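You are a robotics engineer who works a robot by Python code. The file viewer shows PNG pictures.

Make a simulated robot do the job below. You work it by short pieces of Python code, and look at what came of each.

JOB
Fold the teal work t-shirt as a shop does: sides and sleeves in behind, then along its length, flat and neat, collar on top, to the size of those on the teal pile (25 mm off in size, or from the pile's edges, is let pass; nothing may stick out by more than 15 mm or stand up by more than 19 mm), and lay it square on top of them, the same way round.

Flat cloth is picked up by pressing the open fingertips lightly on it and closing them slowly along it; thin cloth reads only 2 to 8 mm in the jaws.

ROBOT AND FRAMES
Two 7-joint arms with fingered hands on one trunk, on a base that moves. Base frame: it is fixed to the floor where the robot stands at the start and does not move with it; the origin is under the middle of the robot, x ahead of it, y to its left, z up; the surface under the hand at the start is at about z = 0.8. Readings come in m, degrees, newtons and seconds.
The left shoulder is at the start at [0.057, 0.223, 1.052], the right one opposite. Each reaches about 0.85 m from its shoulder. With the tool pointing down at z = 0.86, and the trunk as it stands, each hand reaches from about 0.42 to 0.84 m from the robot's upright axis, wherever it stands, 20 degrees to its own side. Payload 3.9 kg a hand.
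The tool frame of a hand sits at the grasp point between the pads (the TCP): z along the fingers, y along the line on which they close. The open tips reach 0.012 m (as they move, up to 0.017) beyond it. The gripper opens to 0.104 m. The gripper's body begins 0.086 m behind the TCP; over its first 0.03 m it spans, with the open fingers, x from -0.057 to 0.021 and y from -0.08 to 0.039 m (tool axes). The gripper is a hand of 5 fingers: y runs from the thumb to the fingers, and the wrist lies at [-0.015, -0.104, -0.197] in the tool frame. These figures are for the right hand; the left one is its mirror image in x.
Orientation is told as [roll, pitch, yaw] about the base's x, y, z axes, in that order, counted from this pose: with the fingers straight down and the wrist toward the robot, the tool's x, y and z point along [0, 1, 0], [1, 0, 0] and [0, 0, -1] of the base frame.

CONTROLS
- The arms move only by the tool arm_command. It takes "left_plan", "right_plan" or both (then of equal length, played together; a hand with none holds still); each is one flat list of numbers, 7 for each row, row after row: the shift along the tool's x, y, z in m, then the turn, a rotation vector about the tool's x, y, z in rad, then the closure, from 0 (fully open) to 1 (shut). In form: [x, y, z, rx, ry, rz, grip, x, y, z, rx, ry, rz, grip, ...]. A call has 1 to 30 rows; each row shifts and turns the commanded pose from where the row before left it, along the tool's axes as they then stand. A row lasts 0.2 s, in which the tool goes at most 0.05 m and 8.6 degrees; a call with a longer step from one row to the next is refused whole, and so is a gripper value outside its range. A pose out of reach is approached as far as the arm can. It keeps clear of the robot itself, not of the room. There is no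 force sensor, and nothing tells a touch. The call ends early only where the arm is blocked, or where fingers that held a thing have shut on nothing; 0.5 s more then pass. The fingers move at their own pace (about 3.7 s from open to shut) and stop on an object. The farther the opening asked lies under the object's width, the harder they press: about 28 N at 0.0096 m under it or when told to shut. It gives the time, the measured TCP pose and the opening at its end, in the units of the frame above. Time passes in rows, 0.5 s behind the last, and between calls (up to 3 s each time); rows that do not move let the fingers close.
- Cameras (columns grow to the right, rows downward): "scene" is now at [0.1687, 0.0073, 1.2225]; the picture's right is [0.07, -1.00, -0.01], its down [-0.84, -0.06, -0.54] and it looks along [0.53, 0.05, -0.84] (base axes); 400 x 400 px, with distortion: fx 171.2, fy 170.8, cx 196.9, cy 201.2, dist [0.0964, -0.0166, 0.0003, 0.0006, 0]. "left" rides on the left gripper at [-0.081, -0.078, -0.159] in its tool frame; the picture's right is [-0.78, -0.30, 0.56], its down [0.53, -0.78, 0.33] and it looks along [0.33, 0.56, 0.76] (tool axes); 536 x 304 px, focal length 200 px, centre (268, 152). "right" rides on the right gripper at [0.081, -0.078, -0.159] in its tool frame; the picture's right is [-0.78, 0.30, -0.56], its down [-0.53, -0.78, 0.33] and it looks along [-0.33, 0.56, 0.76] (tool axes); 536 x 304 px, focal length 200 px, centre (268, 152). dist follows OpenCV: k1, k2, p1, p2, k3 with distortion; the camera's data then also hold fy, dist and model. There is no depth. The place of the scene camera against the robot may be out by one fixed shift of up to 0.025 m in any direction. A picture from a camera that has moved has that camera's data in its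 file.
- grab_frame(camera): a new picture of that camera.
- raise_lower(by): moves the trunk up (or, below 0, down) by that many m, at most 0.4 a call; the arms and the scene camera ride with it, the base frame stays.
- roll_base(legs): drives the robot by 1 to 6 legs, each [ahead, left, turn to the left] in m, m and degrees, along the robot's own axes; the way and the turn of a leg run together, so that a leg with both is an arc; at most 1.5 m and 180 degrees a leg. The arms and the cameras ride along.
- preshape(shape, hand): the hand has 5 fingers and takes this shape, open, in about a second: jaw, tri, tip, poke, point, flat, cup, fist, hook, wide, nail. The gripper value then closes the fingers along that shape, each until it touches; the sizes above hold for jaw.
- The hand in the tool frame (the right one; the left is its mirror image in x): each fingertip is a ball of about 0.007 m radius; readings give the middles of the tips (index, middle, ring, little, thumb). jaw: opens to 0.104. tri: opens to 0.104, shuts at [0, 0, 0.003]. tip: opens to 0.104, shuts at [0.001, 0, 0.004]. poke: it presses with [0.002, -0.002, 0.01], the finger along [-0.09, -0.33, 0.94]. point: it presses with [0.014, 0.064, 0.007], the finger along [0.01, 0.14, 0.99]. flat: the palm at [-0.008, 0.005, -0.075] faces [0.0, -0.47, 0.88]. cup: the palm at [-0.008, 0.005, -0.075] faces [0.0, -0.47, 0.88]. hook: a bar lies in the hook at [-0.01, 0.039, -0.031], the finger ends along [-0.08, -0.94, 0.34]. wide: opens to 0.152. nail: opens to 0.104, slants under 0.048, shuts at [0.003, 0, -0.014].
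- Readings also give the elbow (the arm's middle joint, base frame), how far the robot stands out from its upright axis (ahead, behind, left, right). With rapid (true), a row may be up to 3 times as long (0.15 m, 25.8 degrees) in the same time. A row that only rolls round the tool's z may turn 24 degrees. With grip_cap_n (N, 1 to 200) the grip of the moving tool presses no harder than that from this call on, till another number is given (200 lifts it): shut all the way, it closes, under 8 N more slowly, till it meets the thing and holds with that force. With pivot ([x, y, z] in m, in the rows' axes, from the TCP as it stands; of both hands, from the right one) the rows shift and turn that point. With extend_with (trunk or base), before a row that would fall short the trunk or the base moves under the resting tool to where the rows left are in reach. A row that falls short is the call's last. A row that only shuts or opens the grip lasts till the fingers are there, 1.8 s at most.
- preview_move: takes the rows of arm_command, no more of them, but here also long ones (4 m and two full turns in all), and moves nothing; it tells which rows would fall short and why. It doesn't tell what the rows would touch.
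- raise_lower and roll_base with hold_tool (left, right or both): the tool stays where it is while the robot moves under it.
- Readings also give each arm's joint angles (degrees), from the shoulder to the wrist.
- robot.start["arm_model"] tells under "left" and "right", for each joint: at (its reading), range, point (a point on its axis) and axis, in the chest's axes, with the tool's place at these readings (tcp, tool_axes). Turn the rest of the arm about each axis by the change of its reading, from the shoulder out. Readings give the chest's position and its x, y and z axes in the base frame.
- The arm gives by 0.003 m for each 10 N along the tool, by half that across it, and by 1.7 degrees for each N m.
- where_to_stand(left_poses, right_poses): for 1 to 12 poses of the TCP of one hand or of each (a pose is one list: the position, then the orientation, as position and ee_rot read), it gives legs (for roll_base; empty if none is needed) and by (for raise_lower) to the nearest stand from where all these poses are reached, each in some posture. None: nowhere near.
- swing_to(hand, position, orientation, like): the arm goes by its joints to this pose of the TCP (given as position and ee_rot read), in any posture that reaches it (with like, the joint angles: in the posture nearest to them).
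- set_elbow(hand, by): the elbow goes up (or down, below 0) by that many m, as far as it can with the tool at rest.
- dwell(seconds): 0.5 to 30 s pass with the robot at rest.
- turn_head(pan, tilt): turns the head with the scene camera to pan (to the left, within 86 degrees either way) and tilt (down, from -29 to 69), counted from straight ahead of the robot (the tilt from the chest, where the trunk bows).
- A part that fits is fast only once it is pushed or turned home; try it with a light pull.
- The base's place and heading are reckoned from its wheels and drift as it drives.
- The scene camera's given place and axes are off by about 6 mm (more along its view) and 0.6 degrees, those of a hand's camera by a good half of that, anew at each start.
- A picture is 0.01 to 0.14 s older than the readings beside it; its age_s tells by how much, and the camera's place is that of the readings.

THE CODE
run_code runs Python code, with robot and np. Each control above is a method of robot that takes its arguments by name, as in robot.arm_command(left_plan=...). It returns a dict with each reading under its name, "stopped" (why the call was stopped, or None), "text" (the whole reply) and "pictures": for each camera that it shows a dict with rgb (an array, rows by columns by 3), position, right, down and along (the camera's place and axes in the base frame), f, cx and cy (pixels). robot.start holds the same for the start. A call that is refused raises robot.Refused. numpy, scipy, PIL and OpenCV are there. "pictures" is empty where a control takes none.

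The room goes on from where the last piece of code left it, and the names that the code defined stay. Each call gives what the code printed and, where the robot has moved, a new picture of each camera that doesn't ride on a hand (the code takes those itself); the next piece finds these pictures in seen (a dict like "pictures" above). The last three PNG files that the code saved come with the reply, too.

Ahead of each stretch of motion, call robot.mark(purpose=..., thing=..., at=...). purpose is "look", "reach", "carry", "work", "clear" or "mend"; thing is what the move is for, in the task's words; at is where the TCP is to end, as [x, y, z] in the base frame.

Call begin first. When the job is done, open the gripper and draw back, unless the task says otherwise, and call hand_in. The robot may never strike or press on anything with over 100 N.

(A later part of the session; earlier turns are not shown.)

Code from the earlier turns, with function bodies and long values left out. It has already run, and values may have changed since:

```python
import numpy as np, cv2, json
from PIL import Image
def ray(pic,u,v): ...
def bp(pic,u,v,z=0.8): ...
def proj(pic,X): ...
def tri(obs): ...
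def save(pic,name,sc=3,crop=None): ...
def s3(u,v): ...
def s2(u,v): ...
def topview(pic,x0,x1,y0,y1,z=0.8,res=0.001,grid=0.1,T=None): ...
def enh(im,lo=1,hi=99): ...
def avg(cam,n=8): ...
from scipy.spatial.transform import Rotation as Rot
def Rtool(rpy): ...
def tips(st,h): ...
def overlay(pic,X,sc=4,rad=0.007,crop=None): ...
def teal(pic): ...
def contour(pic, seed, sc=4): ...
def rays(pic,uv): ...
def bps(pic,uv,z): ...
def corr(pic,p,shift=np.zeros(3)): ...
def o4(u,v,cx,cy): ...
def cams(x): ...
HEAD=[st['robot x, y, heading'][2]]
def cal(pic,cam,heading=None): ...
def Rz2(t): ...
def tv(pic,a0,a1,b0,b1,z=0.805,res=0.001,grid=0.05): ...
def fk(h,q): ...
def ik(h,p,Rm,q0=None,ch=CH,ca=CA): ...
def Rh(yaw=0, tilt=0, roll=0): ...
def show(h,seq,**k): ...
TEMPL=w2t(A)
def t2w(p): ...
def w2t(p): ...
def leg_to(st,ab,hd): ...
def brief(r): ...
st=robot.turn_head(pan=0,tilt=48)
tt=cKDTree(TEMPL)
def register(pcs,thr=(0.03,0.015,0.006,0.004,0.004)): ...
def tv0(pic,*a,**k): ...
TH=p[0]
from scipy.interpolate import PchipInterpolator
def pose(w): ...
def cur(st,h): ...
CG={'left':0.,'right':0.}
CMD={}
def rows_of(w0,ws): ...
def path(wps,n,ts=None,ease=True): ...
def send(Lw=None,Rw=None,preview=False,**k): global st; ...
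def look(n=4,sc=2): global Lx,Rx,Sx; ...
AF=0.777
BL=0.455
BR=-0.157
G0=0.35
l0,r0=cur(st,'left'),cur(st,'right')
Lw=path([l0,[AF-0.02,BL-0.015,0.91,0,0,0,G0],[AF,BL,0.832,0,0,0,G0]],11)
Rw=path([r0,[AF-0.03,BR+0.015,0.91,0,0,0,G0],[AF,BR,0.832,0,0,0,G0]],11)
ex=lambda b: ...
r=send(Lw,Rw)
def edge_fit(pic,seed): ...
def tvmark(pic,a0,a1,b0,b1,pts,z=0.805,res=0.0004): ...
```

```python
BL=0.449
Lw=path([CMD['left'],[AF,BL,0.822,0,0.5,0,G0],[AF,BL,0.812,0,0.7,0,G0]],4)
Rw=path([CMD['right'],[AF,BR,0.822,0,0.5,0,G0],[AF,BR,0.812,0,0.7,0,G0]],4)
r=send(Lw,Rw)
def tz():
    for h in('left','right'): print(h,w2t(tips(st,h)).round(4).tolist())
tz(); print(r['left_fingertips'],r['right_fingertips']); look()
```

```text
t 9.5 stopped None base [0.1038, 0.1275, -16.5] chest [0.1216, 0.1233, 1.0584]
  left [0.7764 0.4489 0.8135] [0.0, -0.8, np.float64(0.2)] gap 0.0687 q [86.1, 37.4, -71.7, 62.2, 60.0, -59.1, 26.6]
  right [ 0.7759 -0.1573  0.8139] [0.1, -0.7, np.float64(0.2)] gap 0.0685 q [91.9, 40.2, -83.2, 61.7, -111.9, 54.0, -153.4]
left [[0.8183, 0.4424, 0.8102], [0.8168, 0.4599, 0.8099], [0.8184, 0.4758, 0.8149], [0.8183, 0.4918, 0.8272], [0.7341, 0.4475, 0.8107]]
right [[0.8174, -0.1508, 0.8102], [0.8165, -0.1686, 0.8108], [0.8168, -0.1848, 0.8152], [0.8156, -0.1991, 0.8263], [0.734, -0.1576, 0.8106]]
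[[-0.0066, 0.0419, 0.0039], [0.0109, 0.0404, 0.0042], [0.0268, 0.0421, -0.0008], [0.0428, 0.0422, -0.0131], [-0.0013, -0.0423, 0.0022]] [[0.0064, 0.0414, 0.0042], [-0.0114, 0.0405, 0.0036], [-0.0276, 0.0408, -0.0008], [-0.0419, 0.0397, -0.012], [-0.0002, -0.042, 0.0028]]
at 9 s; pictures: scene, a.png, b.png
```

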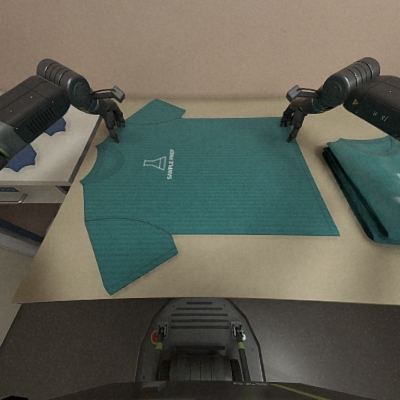

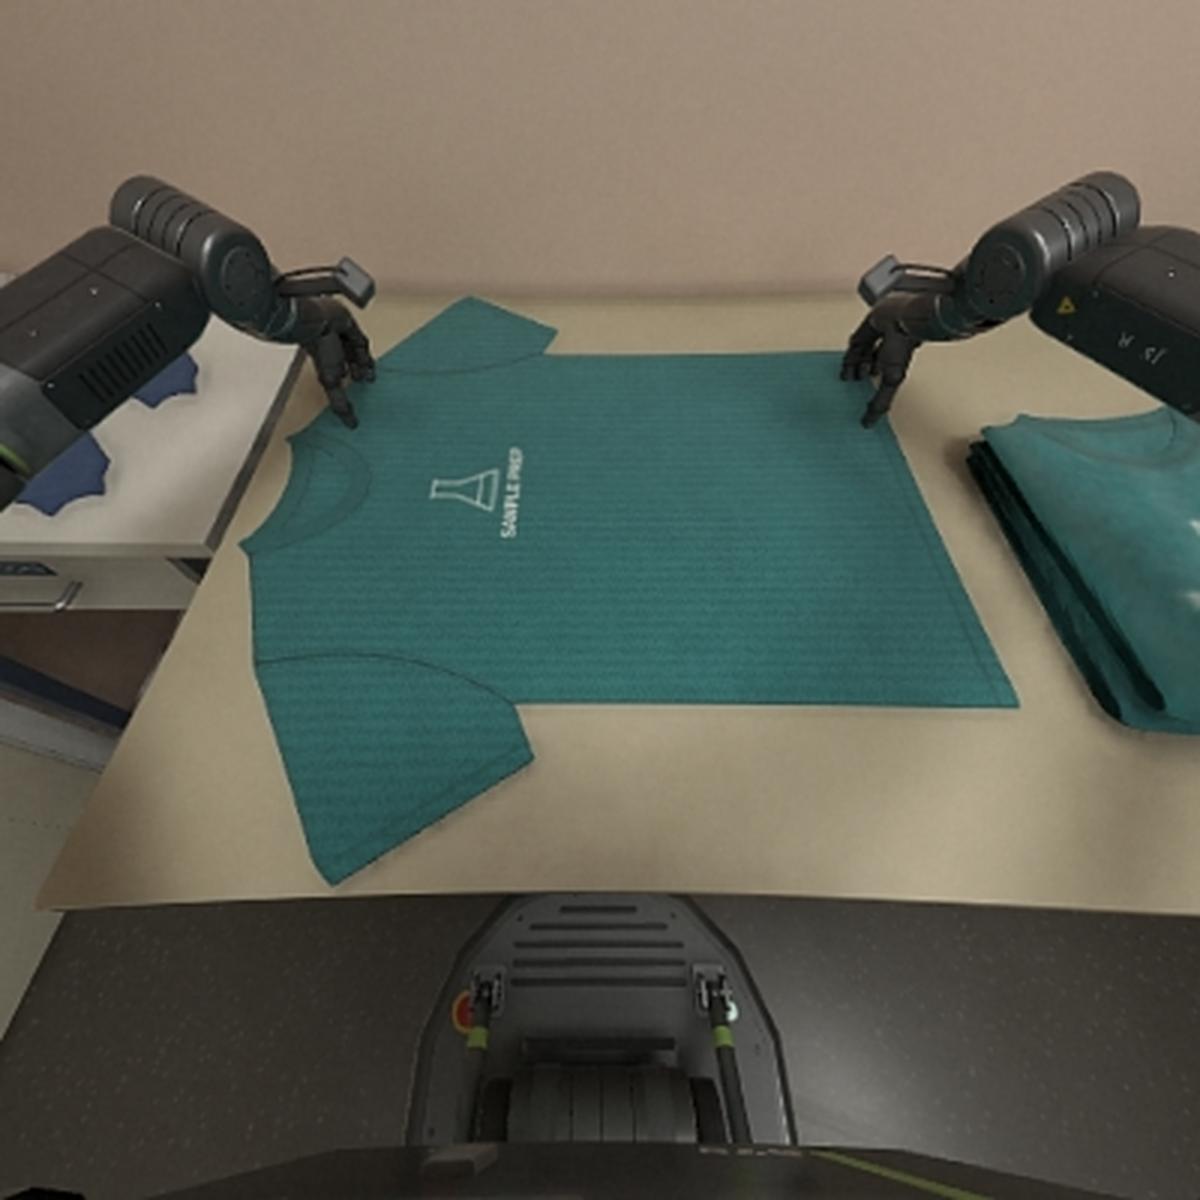

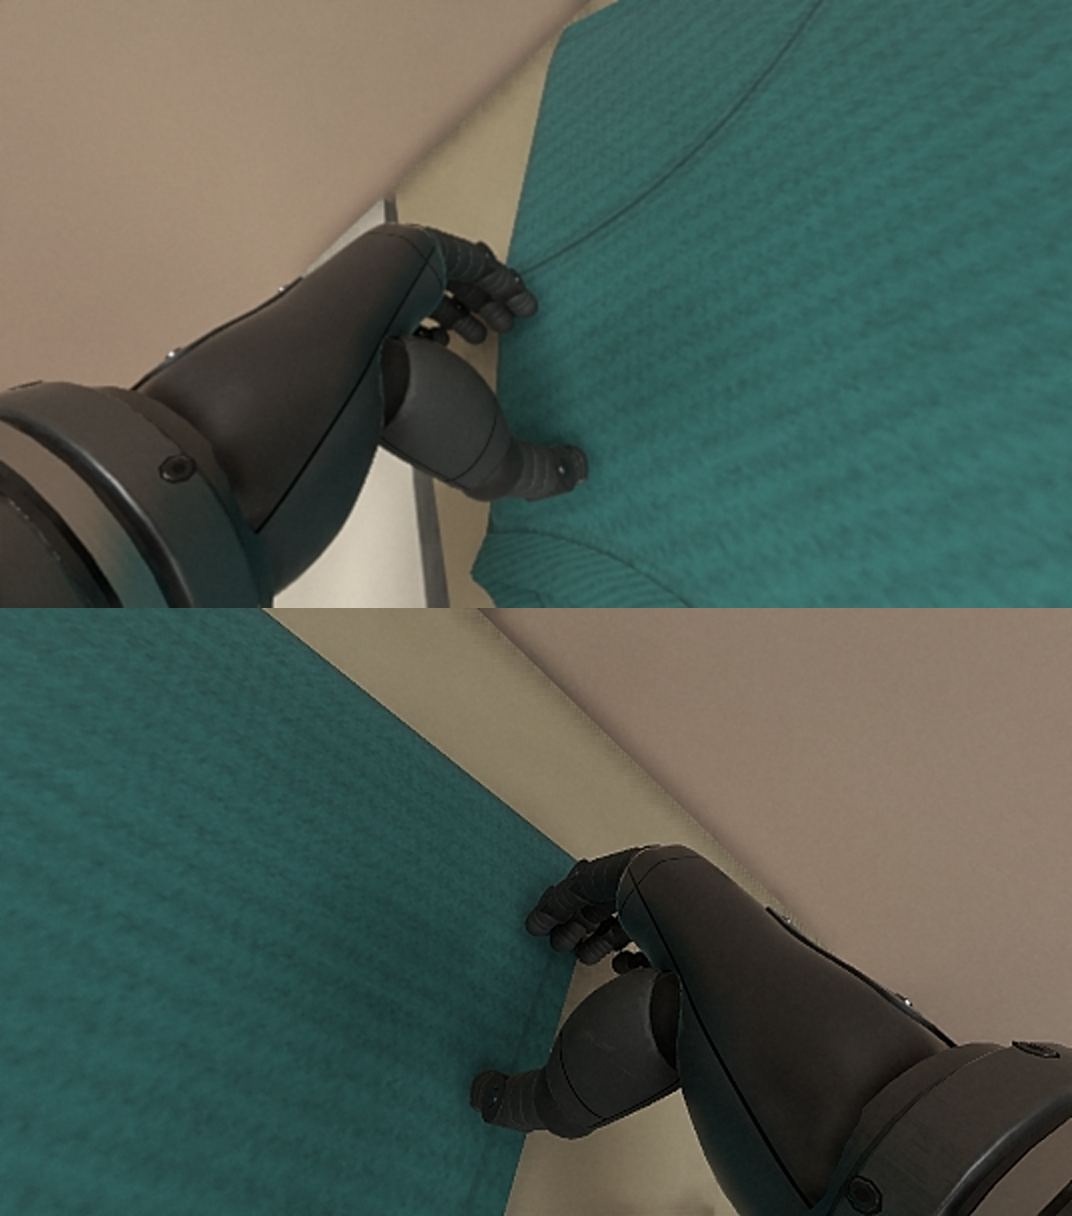

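```python
def closing(w,z,g0,n=14):
    out=[]
    for i in range(n+3):
        q=np.array(w,float); q[2]=z; q[6]=g0 if i==0 else min(1,g0+(1-g0)*i/n); out.append(q)
    return np.array(out)
robot.mark(purpose="work",thing="pinch the teal t-shirt on the far fold line",at=t2w([AF,BL,0.812]).tolist())
r=send(closing(CMD['left'],0.811,G0),closing(CMD['right'],0.8105,G0)); tz(); look()
```

```text
t 16.2 stopped None base [0.1038, 0.1275, -16.5] chest [0.1215, 0.1237, 1.0583]
  left [0.7763 0.4495 0.8126] [-0.1, -0.9, np.float64(0.3)] gap 0.0063 q [86.0, 37.5, -71.7, 62.3, 59.8, -58.9, 26.7]
  right [ 0.7764 -0.1576  0.8128] [0.1, -0.8, np.float64(0.2)] gap 0.0084 q [91.7, 40.1, -83.2, 61.5, -111.9, 53.8, -153.4]
left [[0.7859, 0.4366, 0.8092], [0.7889, 0.4609, 0.8098], [0.7831, 0.4765, 0.8122], [0.7841, 0.4925, 0.826], [0.7718, 0.4459, 0.8134]]
right [[0.79, -0.149, 0.8094], [0.787, -0.169, 0.8106], [0.7854, -0.185, 0.8126], [0.7866, -0.2005, 0.8243], [0.7758, -0.1558, 0.8129]]
at 17 s; pictures: scene, a.png, b.png
```

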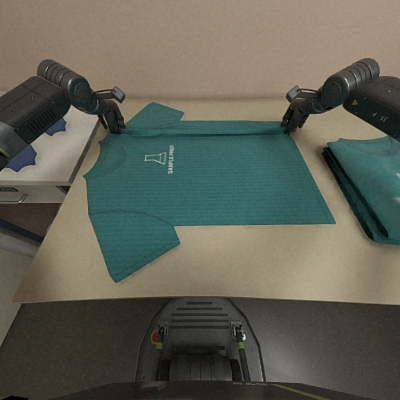

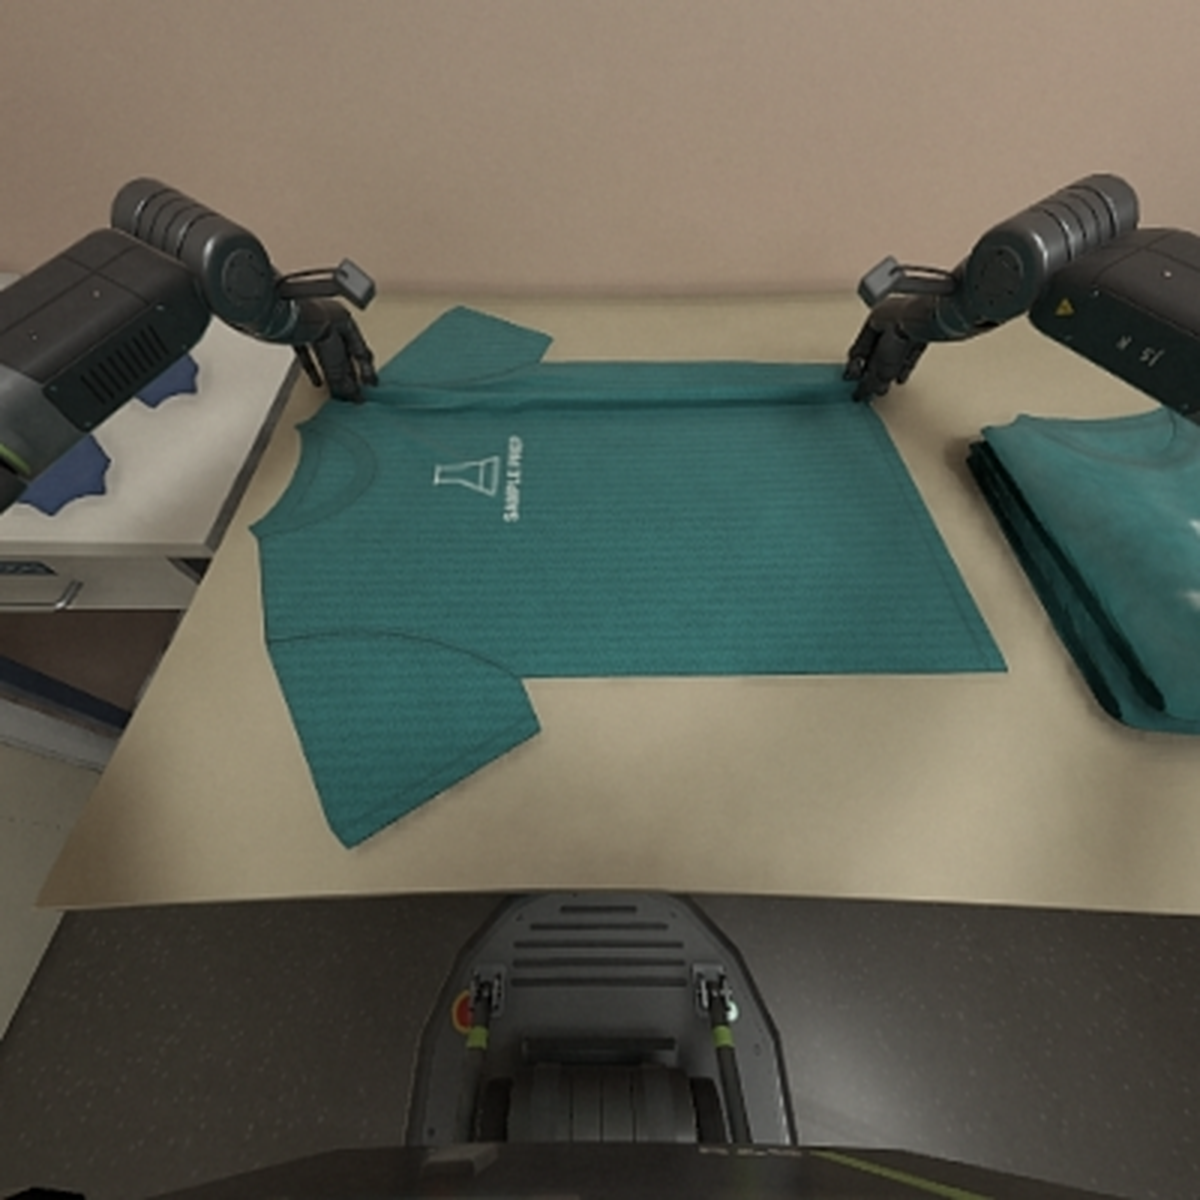

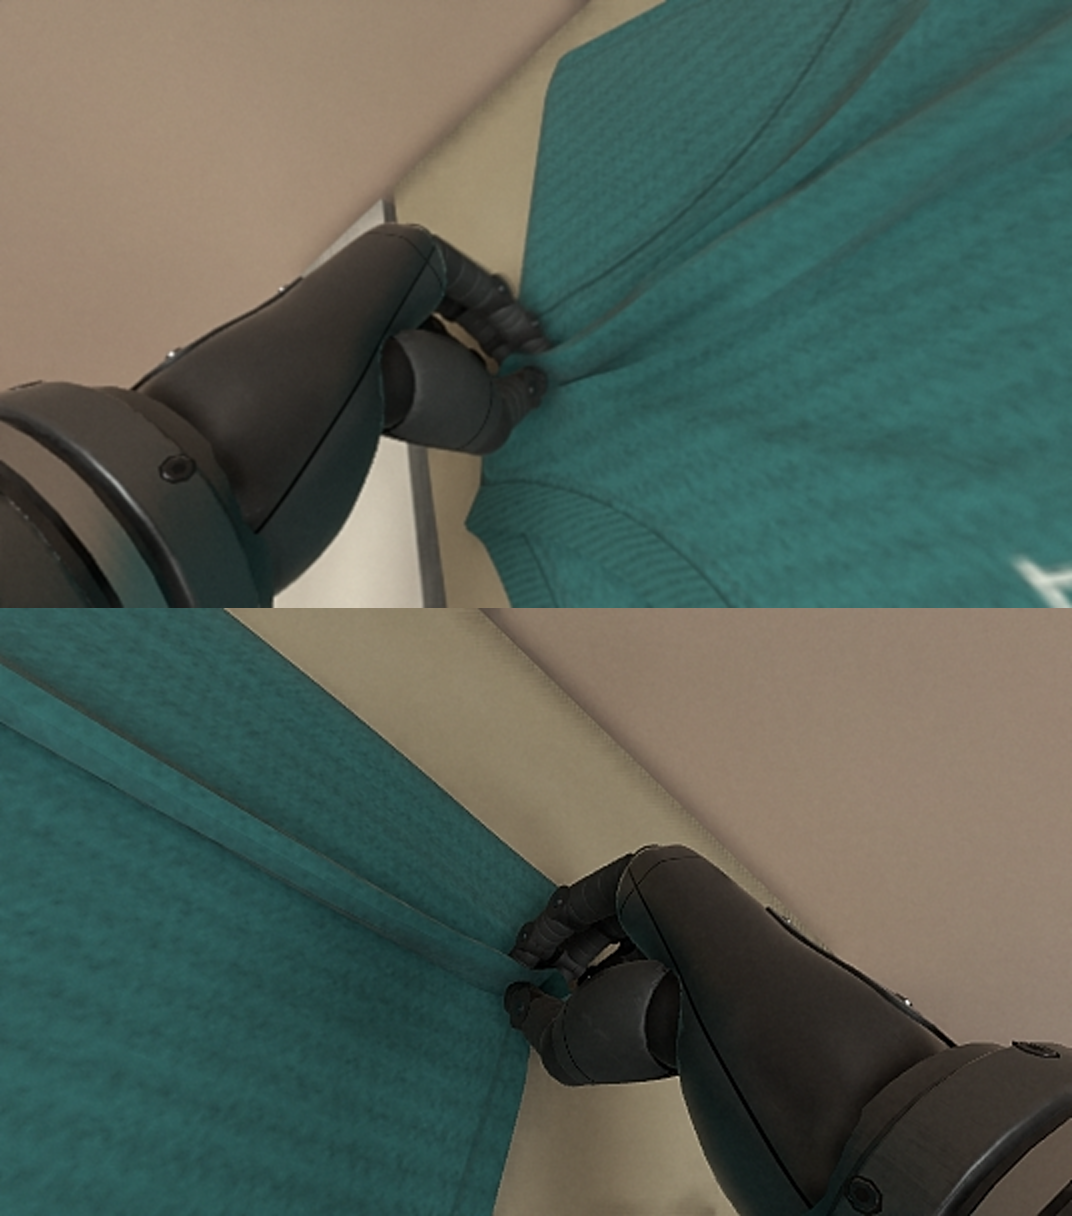

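```python
Image.fromarray(tv(Sx,0.25,1.05,-0.3,0.6,res=0.0008)).save('c.png')
robot.mark(purpose="work",thing="fold the far side and sleeve of the teal t-shirt in behind",at=t2w([0.55,BL,1.045]).tolist())
Lw=path([CMD['left'],[AF-0.008,BL+0.001,0.83,0,0,0,1],[AF-0.085,BL+0.002,0.905,0,0,0,1]],7)
Rw=path([CMD['right'],[AF-0.008,BR-0.001,0.83,0,0,0,1],[AF-0.085,BR-0.002,0.905,0,0,0,1]],7)
r=send(Lw,Rw); look()
```

```text
t 18.9 stopped None base [0.1038, 0.1276, -16.5] chest [0.1213, 0.1234, 1.0583]
  left [0.6908 0.451  0.9055] [0.0, -0.1, np.float64(0.2)] gap 0.0023 q [91.9, 51.0, -69.4, 88.4, 63.1, -74.1, 36.1]
  right [ 0.6907 -0.159   0.9059] [0.0, 0.0, np.float64(-0.0)] gap 0.0034 q [99.8, 54.2, -81.0, 87.7, -111.3, 68.5, -143.9]
at 20 s; pictures: scene, c.png, a.png, b.png
```

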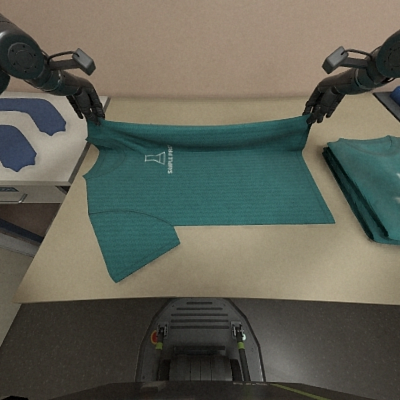

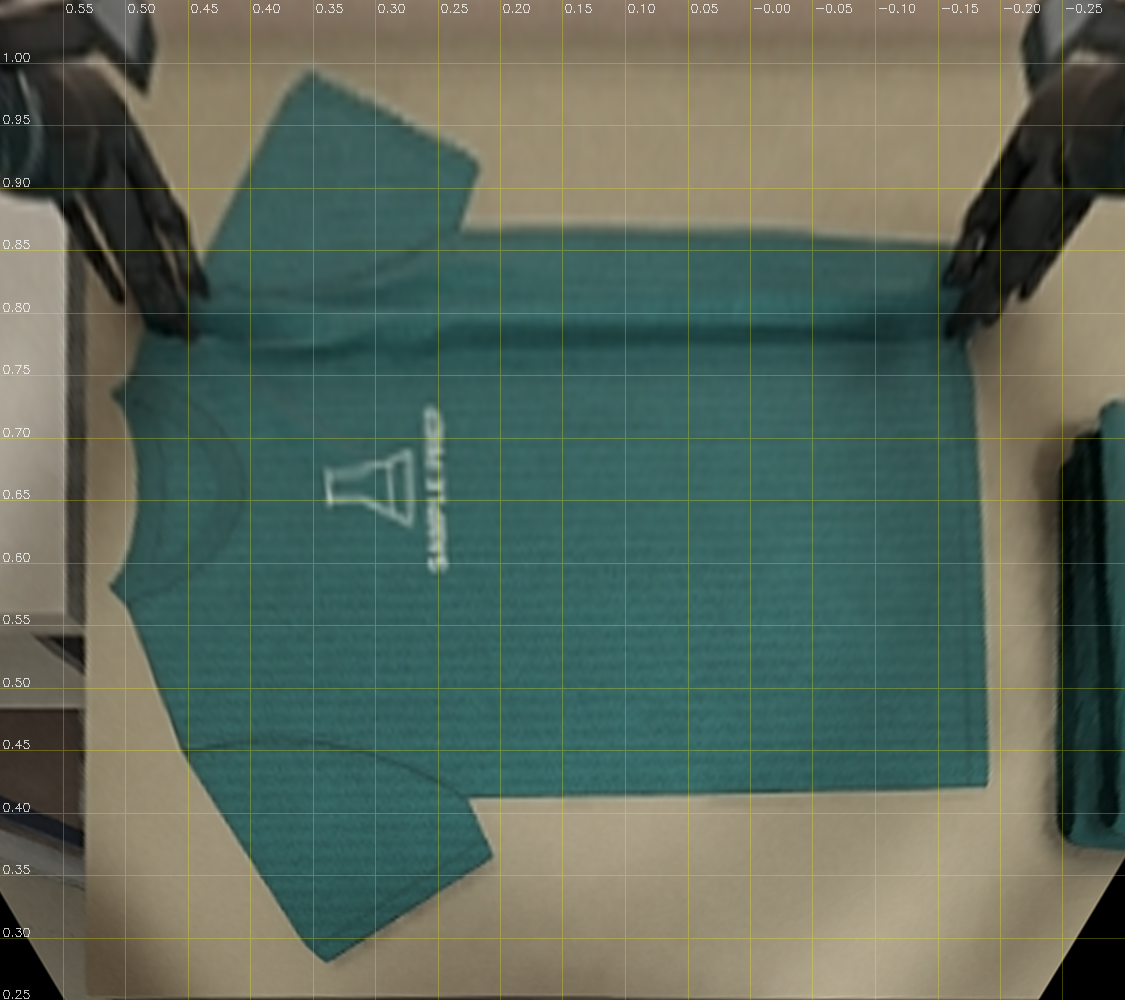

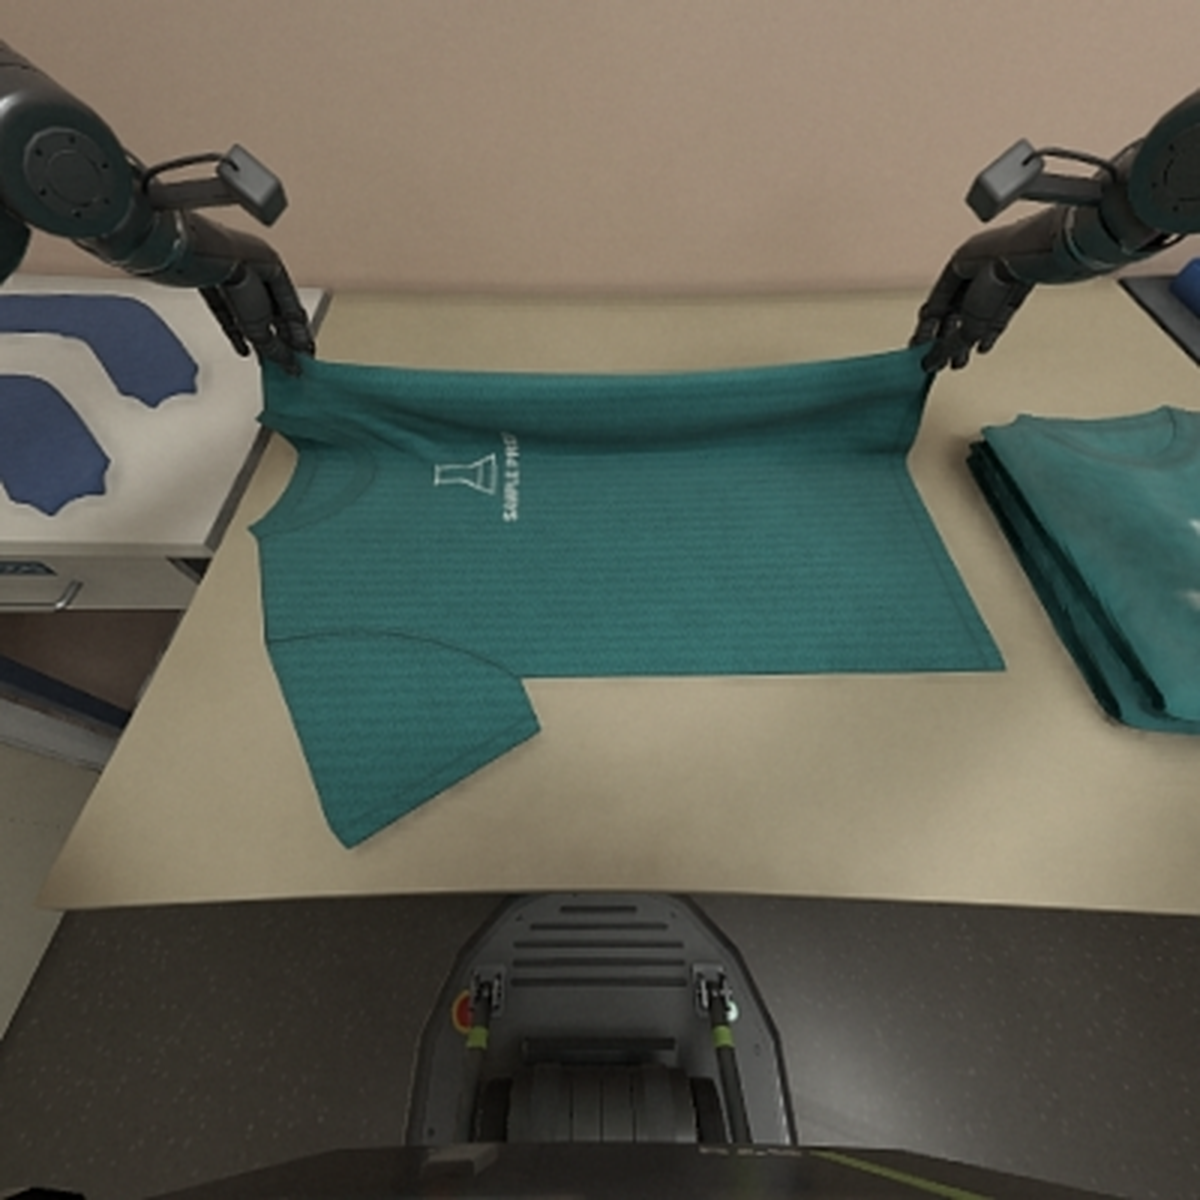

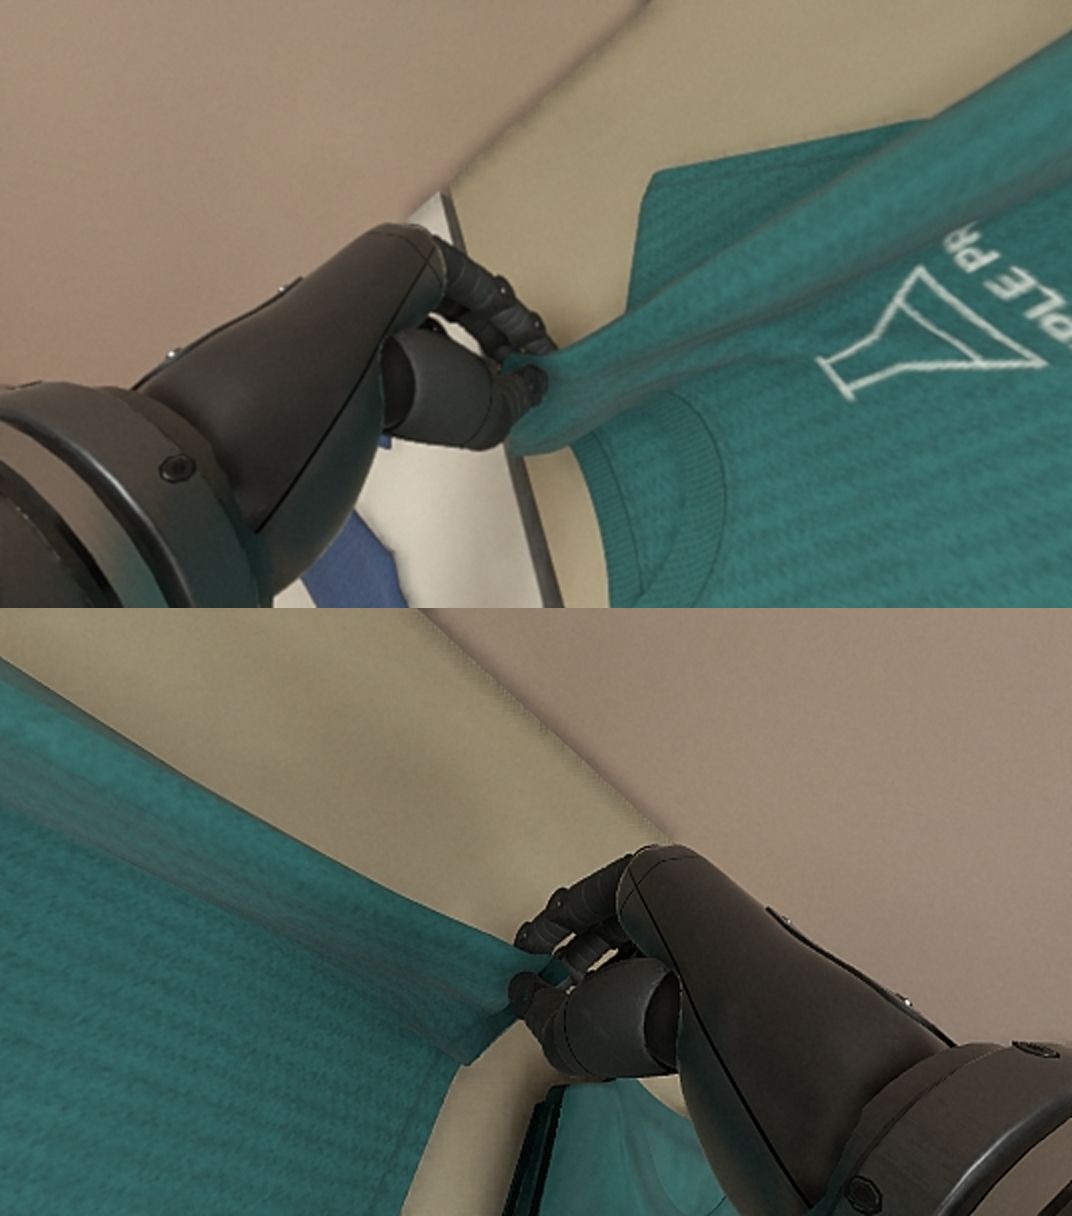

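```python
def zoomgrips(name='c.png',n=8):
    l=avg('left',n)['rgb'][150:250,220:340]; r_=avg('right',n)['rgb'][140:240,210:330]
    im=cv2.resize(np.hstack([l,r_]),None,fx=6,fy=6,interpolation=cv2.INTER_CUBIC)
    Image.fromarray((255*(im/255.)**0.7).astype('uint8')).save(name)
zoomgrips(); tz(); print(st['left_fingertips'],st['right_fingertips'])
im=np.hstack([Sx['rgb'][90:170,70:150],Sx['rgb'][90:170,260:340]]); Image.fromarray((255*(cv2.resize(im,None,fx=8,fy=8,interpolation=cv2.INTER_CUBIC)/255.)**0.7).astype('uint8')).save('a.png')
```

```text
left [[0.7004, 0.4436, 0.9017], [0.7023, 0.4621, 0.9014], [0.6952, 0.4782, 0.9042], [0.6954, 0.4946, 0.9172], [0.6894, 0.4529, 0.9057]]
right [[0.7048, -0.1505, 0.9006], [0.6985, -0.171, 0.9042], [0.6964, -0.1867, 0.9064], [0.6979, -0.2008, 0.9179], [0.6933, -0.158, 0.9075]]
[[-0.0074, 0.0096, 0.0038], [0.0111, 0.0116, 0.0041], [0.0272, 0.0045, 0.0013], [0.0436, 0.0048, -0.0117], [0.0019, -0.0013, -0.0002]] [[0.0085, 0.0141, 0.0053], [-0.012, 0.0078, 0.0017], [-0.0277, 0.0057, -0.0005], [-0.0418, 0.0072, -0.012], [0.001, 0.0026, -0.0016]]
at 20 s; pictures: c.png, a.png
```

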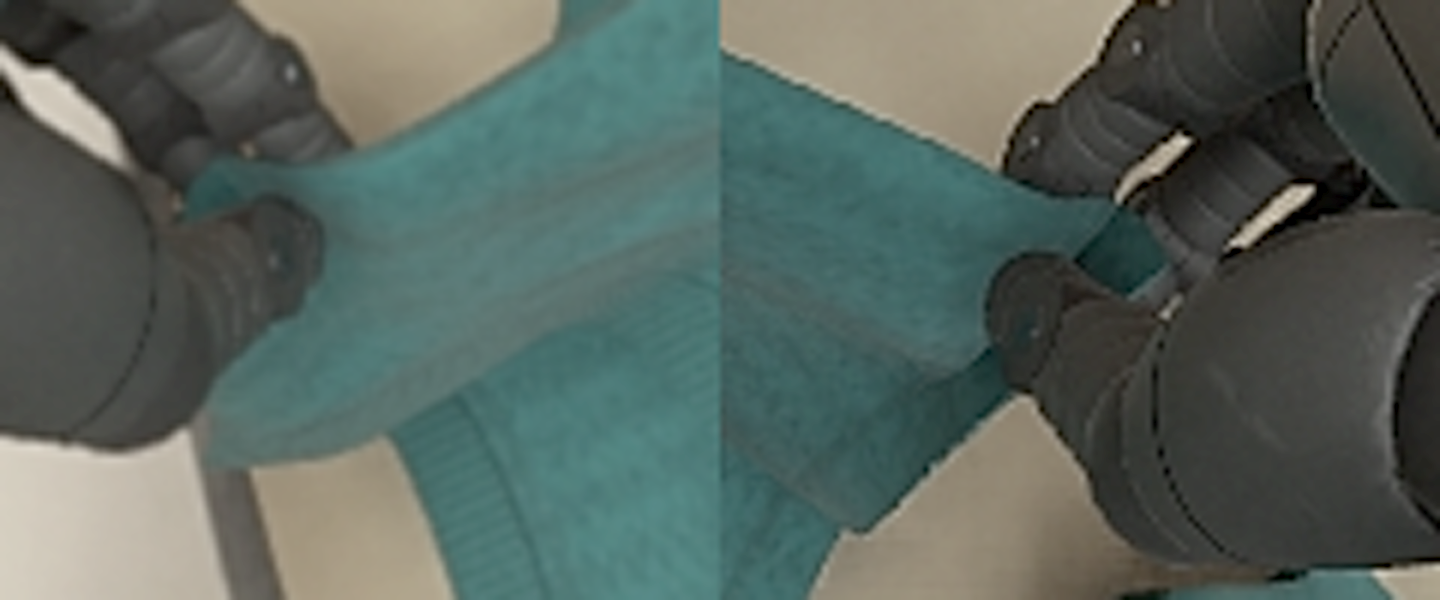

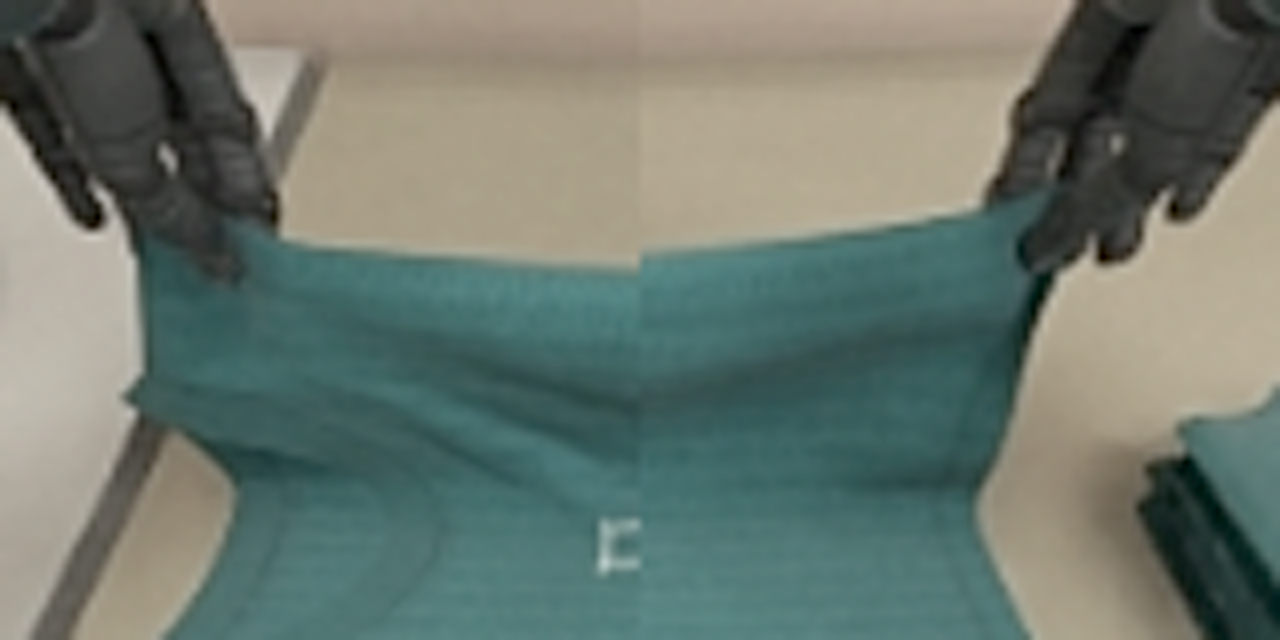

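```python
Lw=path([CMD['left'],[AF-0.228,BL+0.002,1.06,0,0,0,1]],10)
Rw=path([CMD['right'],[AF-0.228,BR-0.001,1.06,0,0,0,1]],10)
r=send(Lw,Rw); look(); zoomgrips()
```

```text
t 22.3 stopped None base [0.1038, 0.1276, -16.5] chest [0.12, 0.1238, 1.0588]
  left [0.548  0.4505 1.0606] [0.0, 0.0, np.float64(0.2)] gap 0.0023 q [107.4, 61.5, -59.4, 109.5, 78.7, -98.6, 43.5]
  right [ 0.5476 -0.158   1.0614] [0.0, 0.0, np.float64(-0.0)] gap 0.0029 q [117.6, 65.7, -72.3, 108.8, -97.2, 92.9, -138.2]
at 25 s; pictures: scene, a.png, b.png, c.png
```

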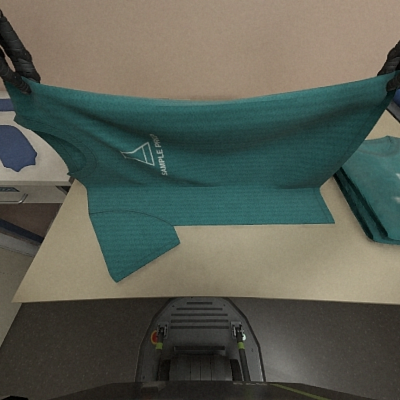

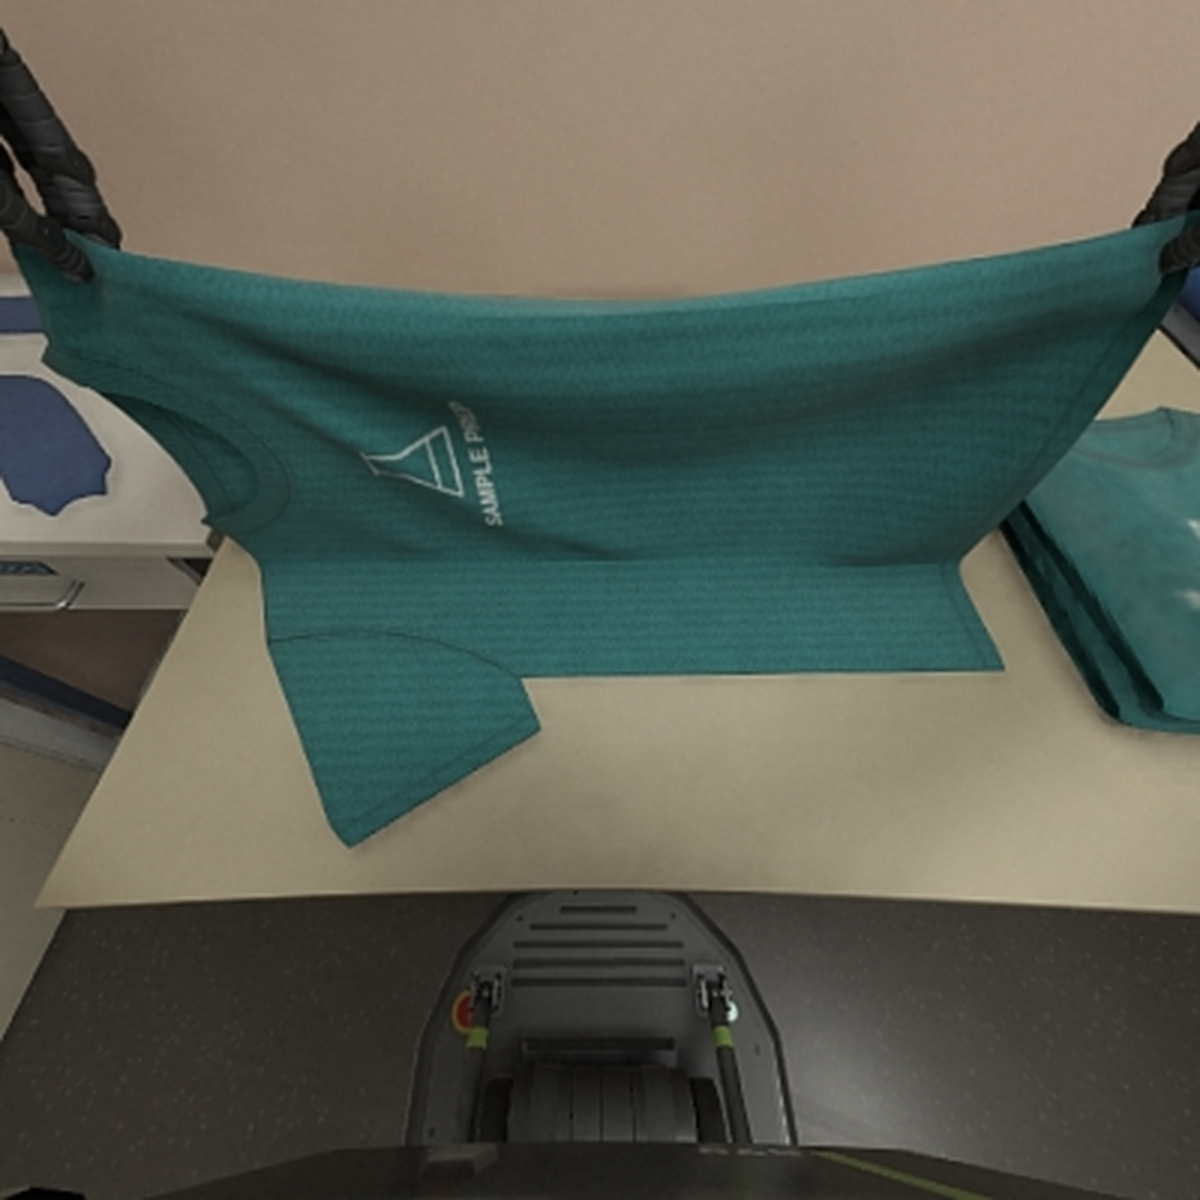

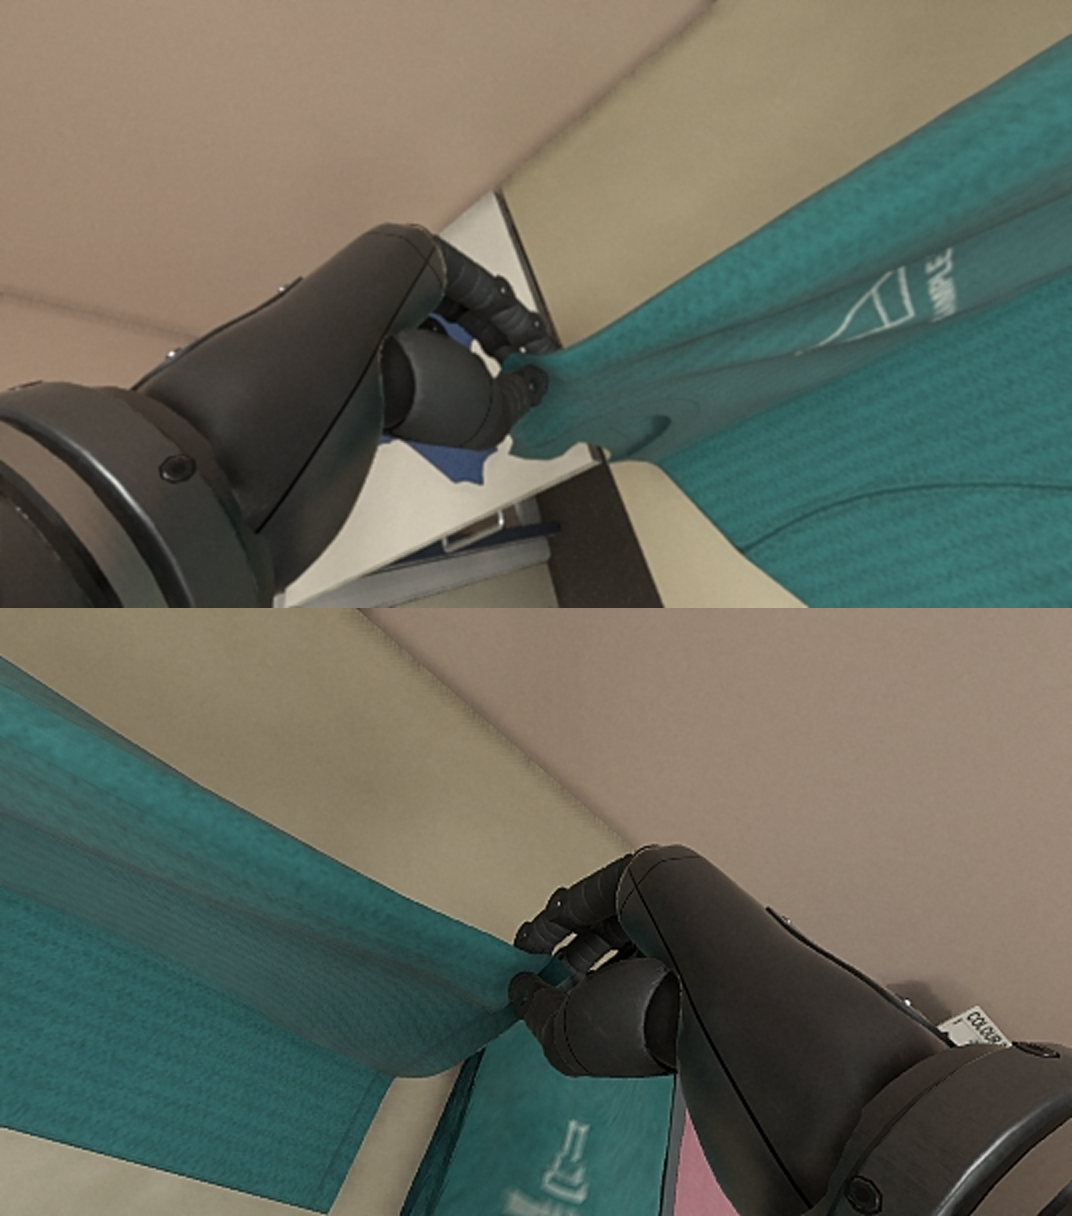

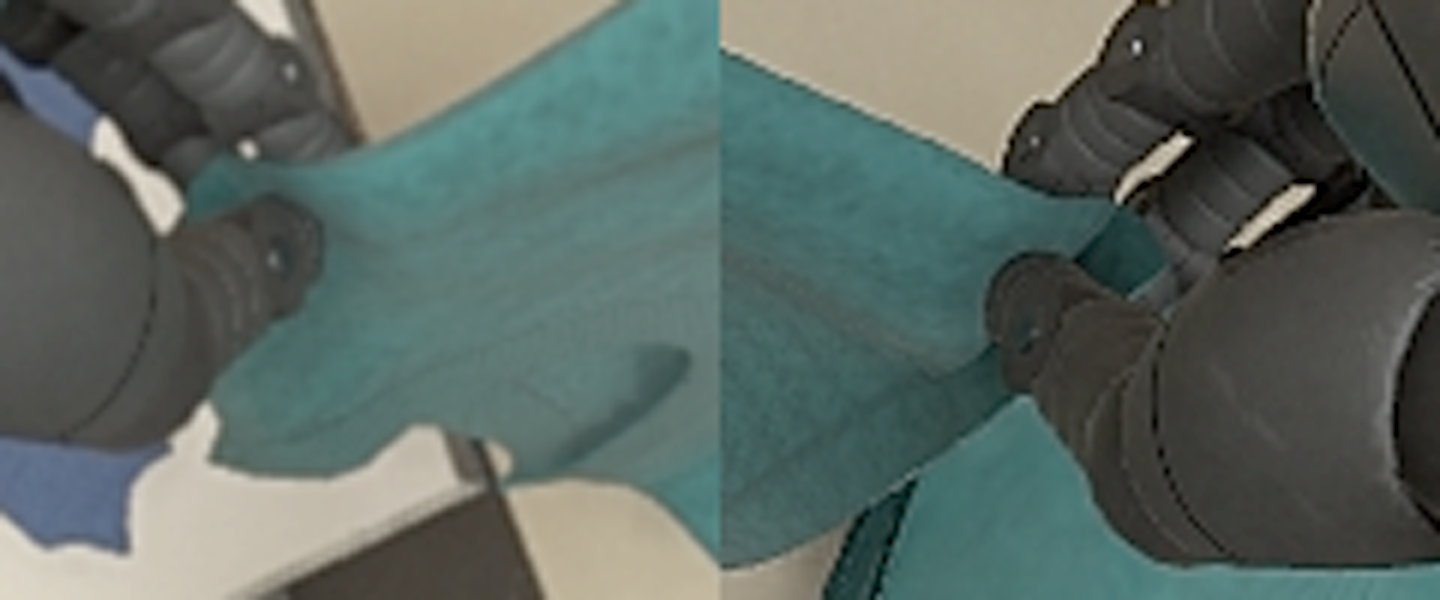

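```python
def frontview(pic,a,b0,b1,z0,z1,res=0.0008):
    def T(W): return t2w(np.c_[np.full(len(W),a),W[:,1],W[:,0]])
    return topview(pic,z0,z1,b0,b1,z=0,res=res,grid=0.05,T=T)
Image.fromarray(np.vstack([frontview(Sx,0.553,-0.3,0.6,0.75,1.12),frontview(Lx,0.553,-0.3,0.6,0.75,1.12),frontview(Rx,0.553,-0.3,0.6,0.75,1.12)])).save('a.png')
```

```text
at 25 s; pictures: a.png
```

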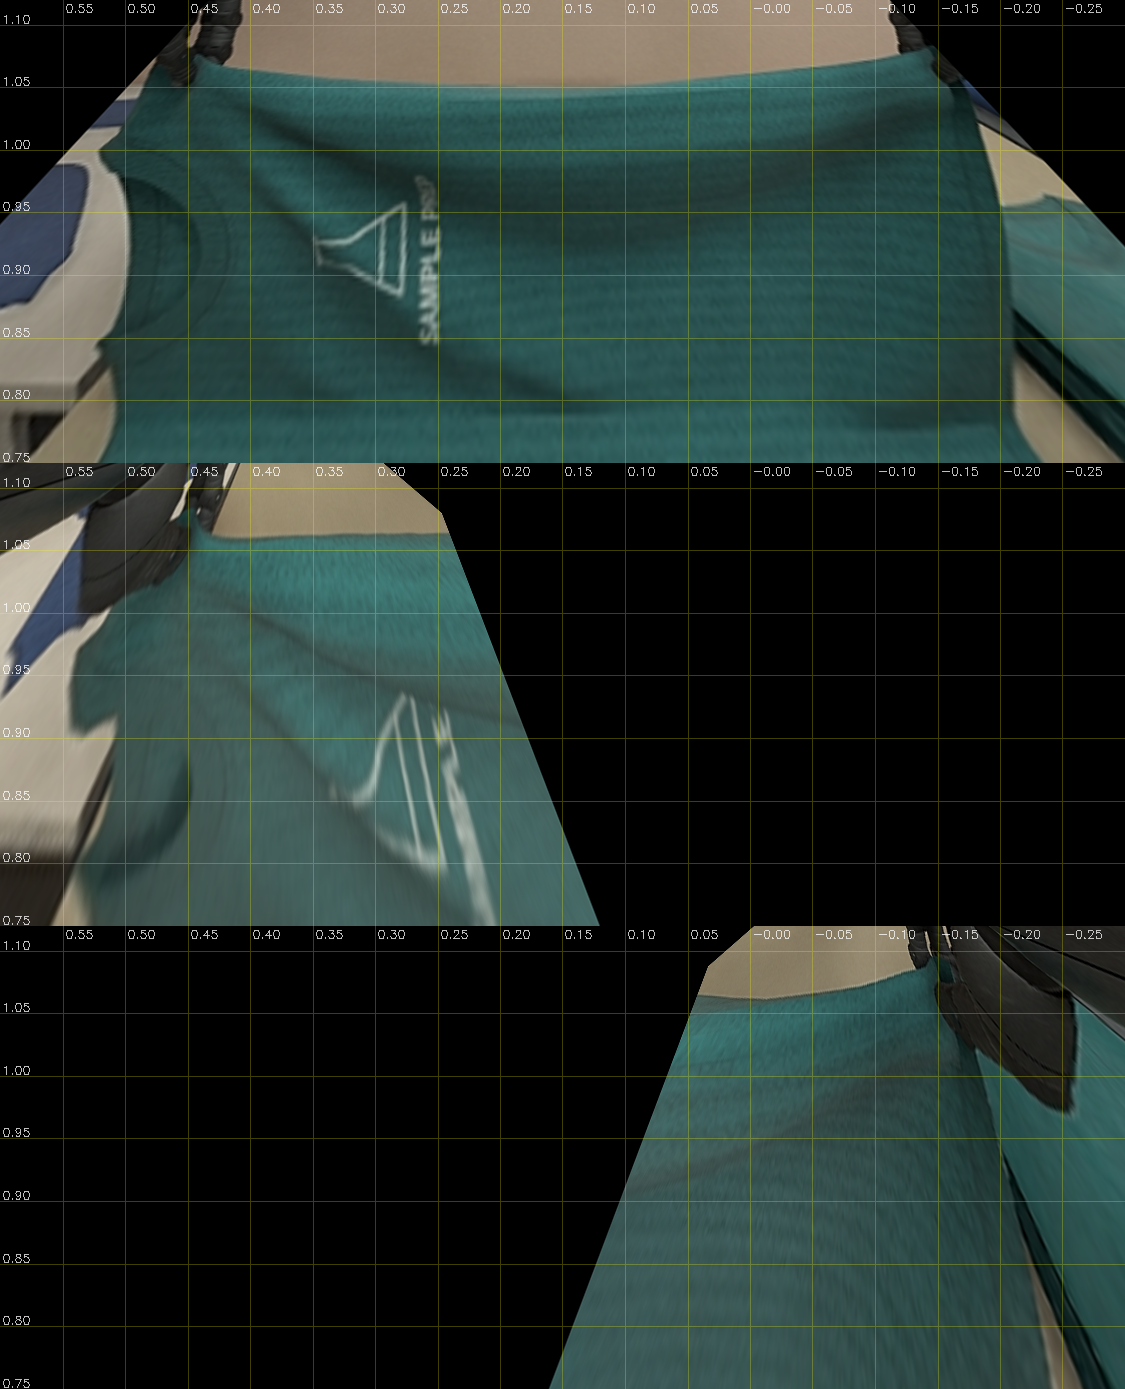

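```python
robot.mark(purpose="work",thing="lay the far fold of the teal t-shirt down over its side and sleeve",at=t2w([0.793,BL,0.825]).tolist())
Lw=path([CMD['left'],[0.60,BL+0.003,1.022,0,-1,0,1],[0.69,BL+0.004,0.938,0,-4,0,1],[0.762,BL+0.004,0.857,0,-8,0,1],[0.793,BL+0.004,0.825,0,-9,0,1]],16)
Rw=path([CMD['right'],[0.60,BR-0.002,1.022,0,-1,0,1],[0.69,BR-0.003,0.938,0,-4,0,1],[0.762,BR-0.003,0.857,0,-8,0,1],[0.793,BR-0.003,0.825,0,-9,0,1]],16)
r=send(Lw,Rw,preview=True)
if 'every row is in reach' in r['text']:
    r=send(Lw,Rw); look(); Image.fromarray(tv(Sx,0.25,1.05,-0.3,0.6,res=0.0008,z=0.807)).save('c.png')
```

```text
every row is in reach
left fingertips at the last pose, as now bent (base frame): [[0.897, 0.199, 0.819], [0.904, 0.216, 0.82], [0.902, 0.234, 0.824], [0.909, 0.248, 0.837], [0.89, 0.211, 0.826]]
right fingertips at the last pose, as now bent (base frame): [[0.732, -0.375, 0.819], [0.721, -0.394, 0.822], [0.714, -0.407, 0.825], [0.713, -0.423, 0.837], [0.721, -0.378, 0.826]]
t 29.4 stopped None base [0.1038, 0.1276, -16.5] chest [0.1226, 0.1232, 1.0583]
  left [0.7926 0.4533 0.8256] [-0.1, 8.8, np.float64(-0.1)] gap 0.0023 q [91.7, 25.9, -69.2, 38.4, 66.9, -67.1, 11.0]
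  right [ 0.7929 -0.1604  0.8257] [-0.2, 8.9, np.float64(0.2)] gap 0.0032 q [95.8, 27.8, -81.9, 37.1, -102.0, 63.3, -170.0]
at 29 s; pictures: scene, a.png, b.png, c.png
```

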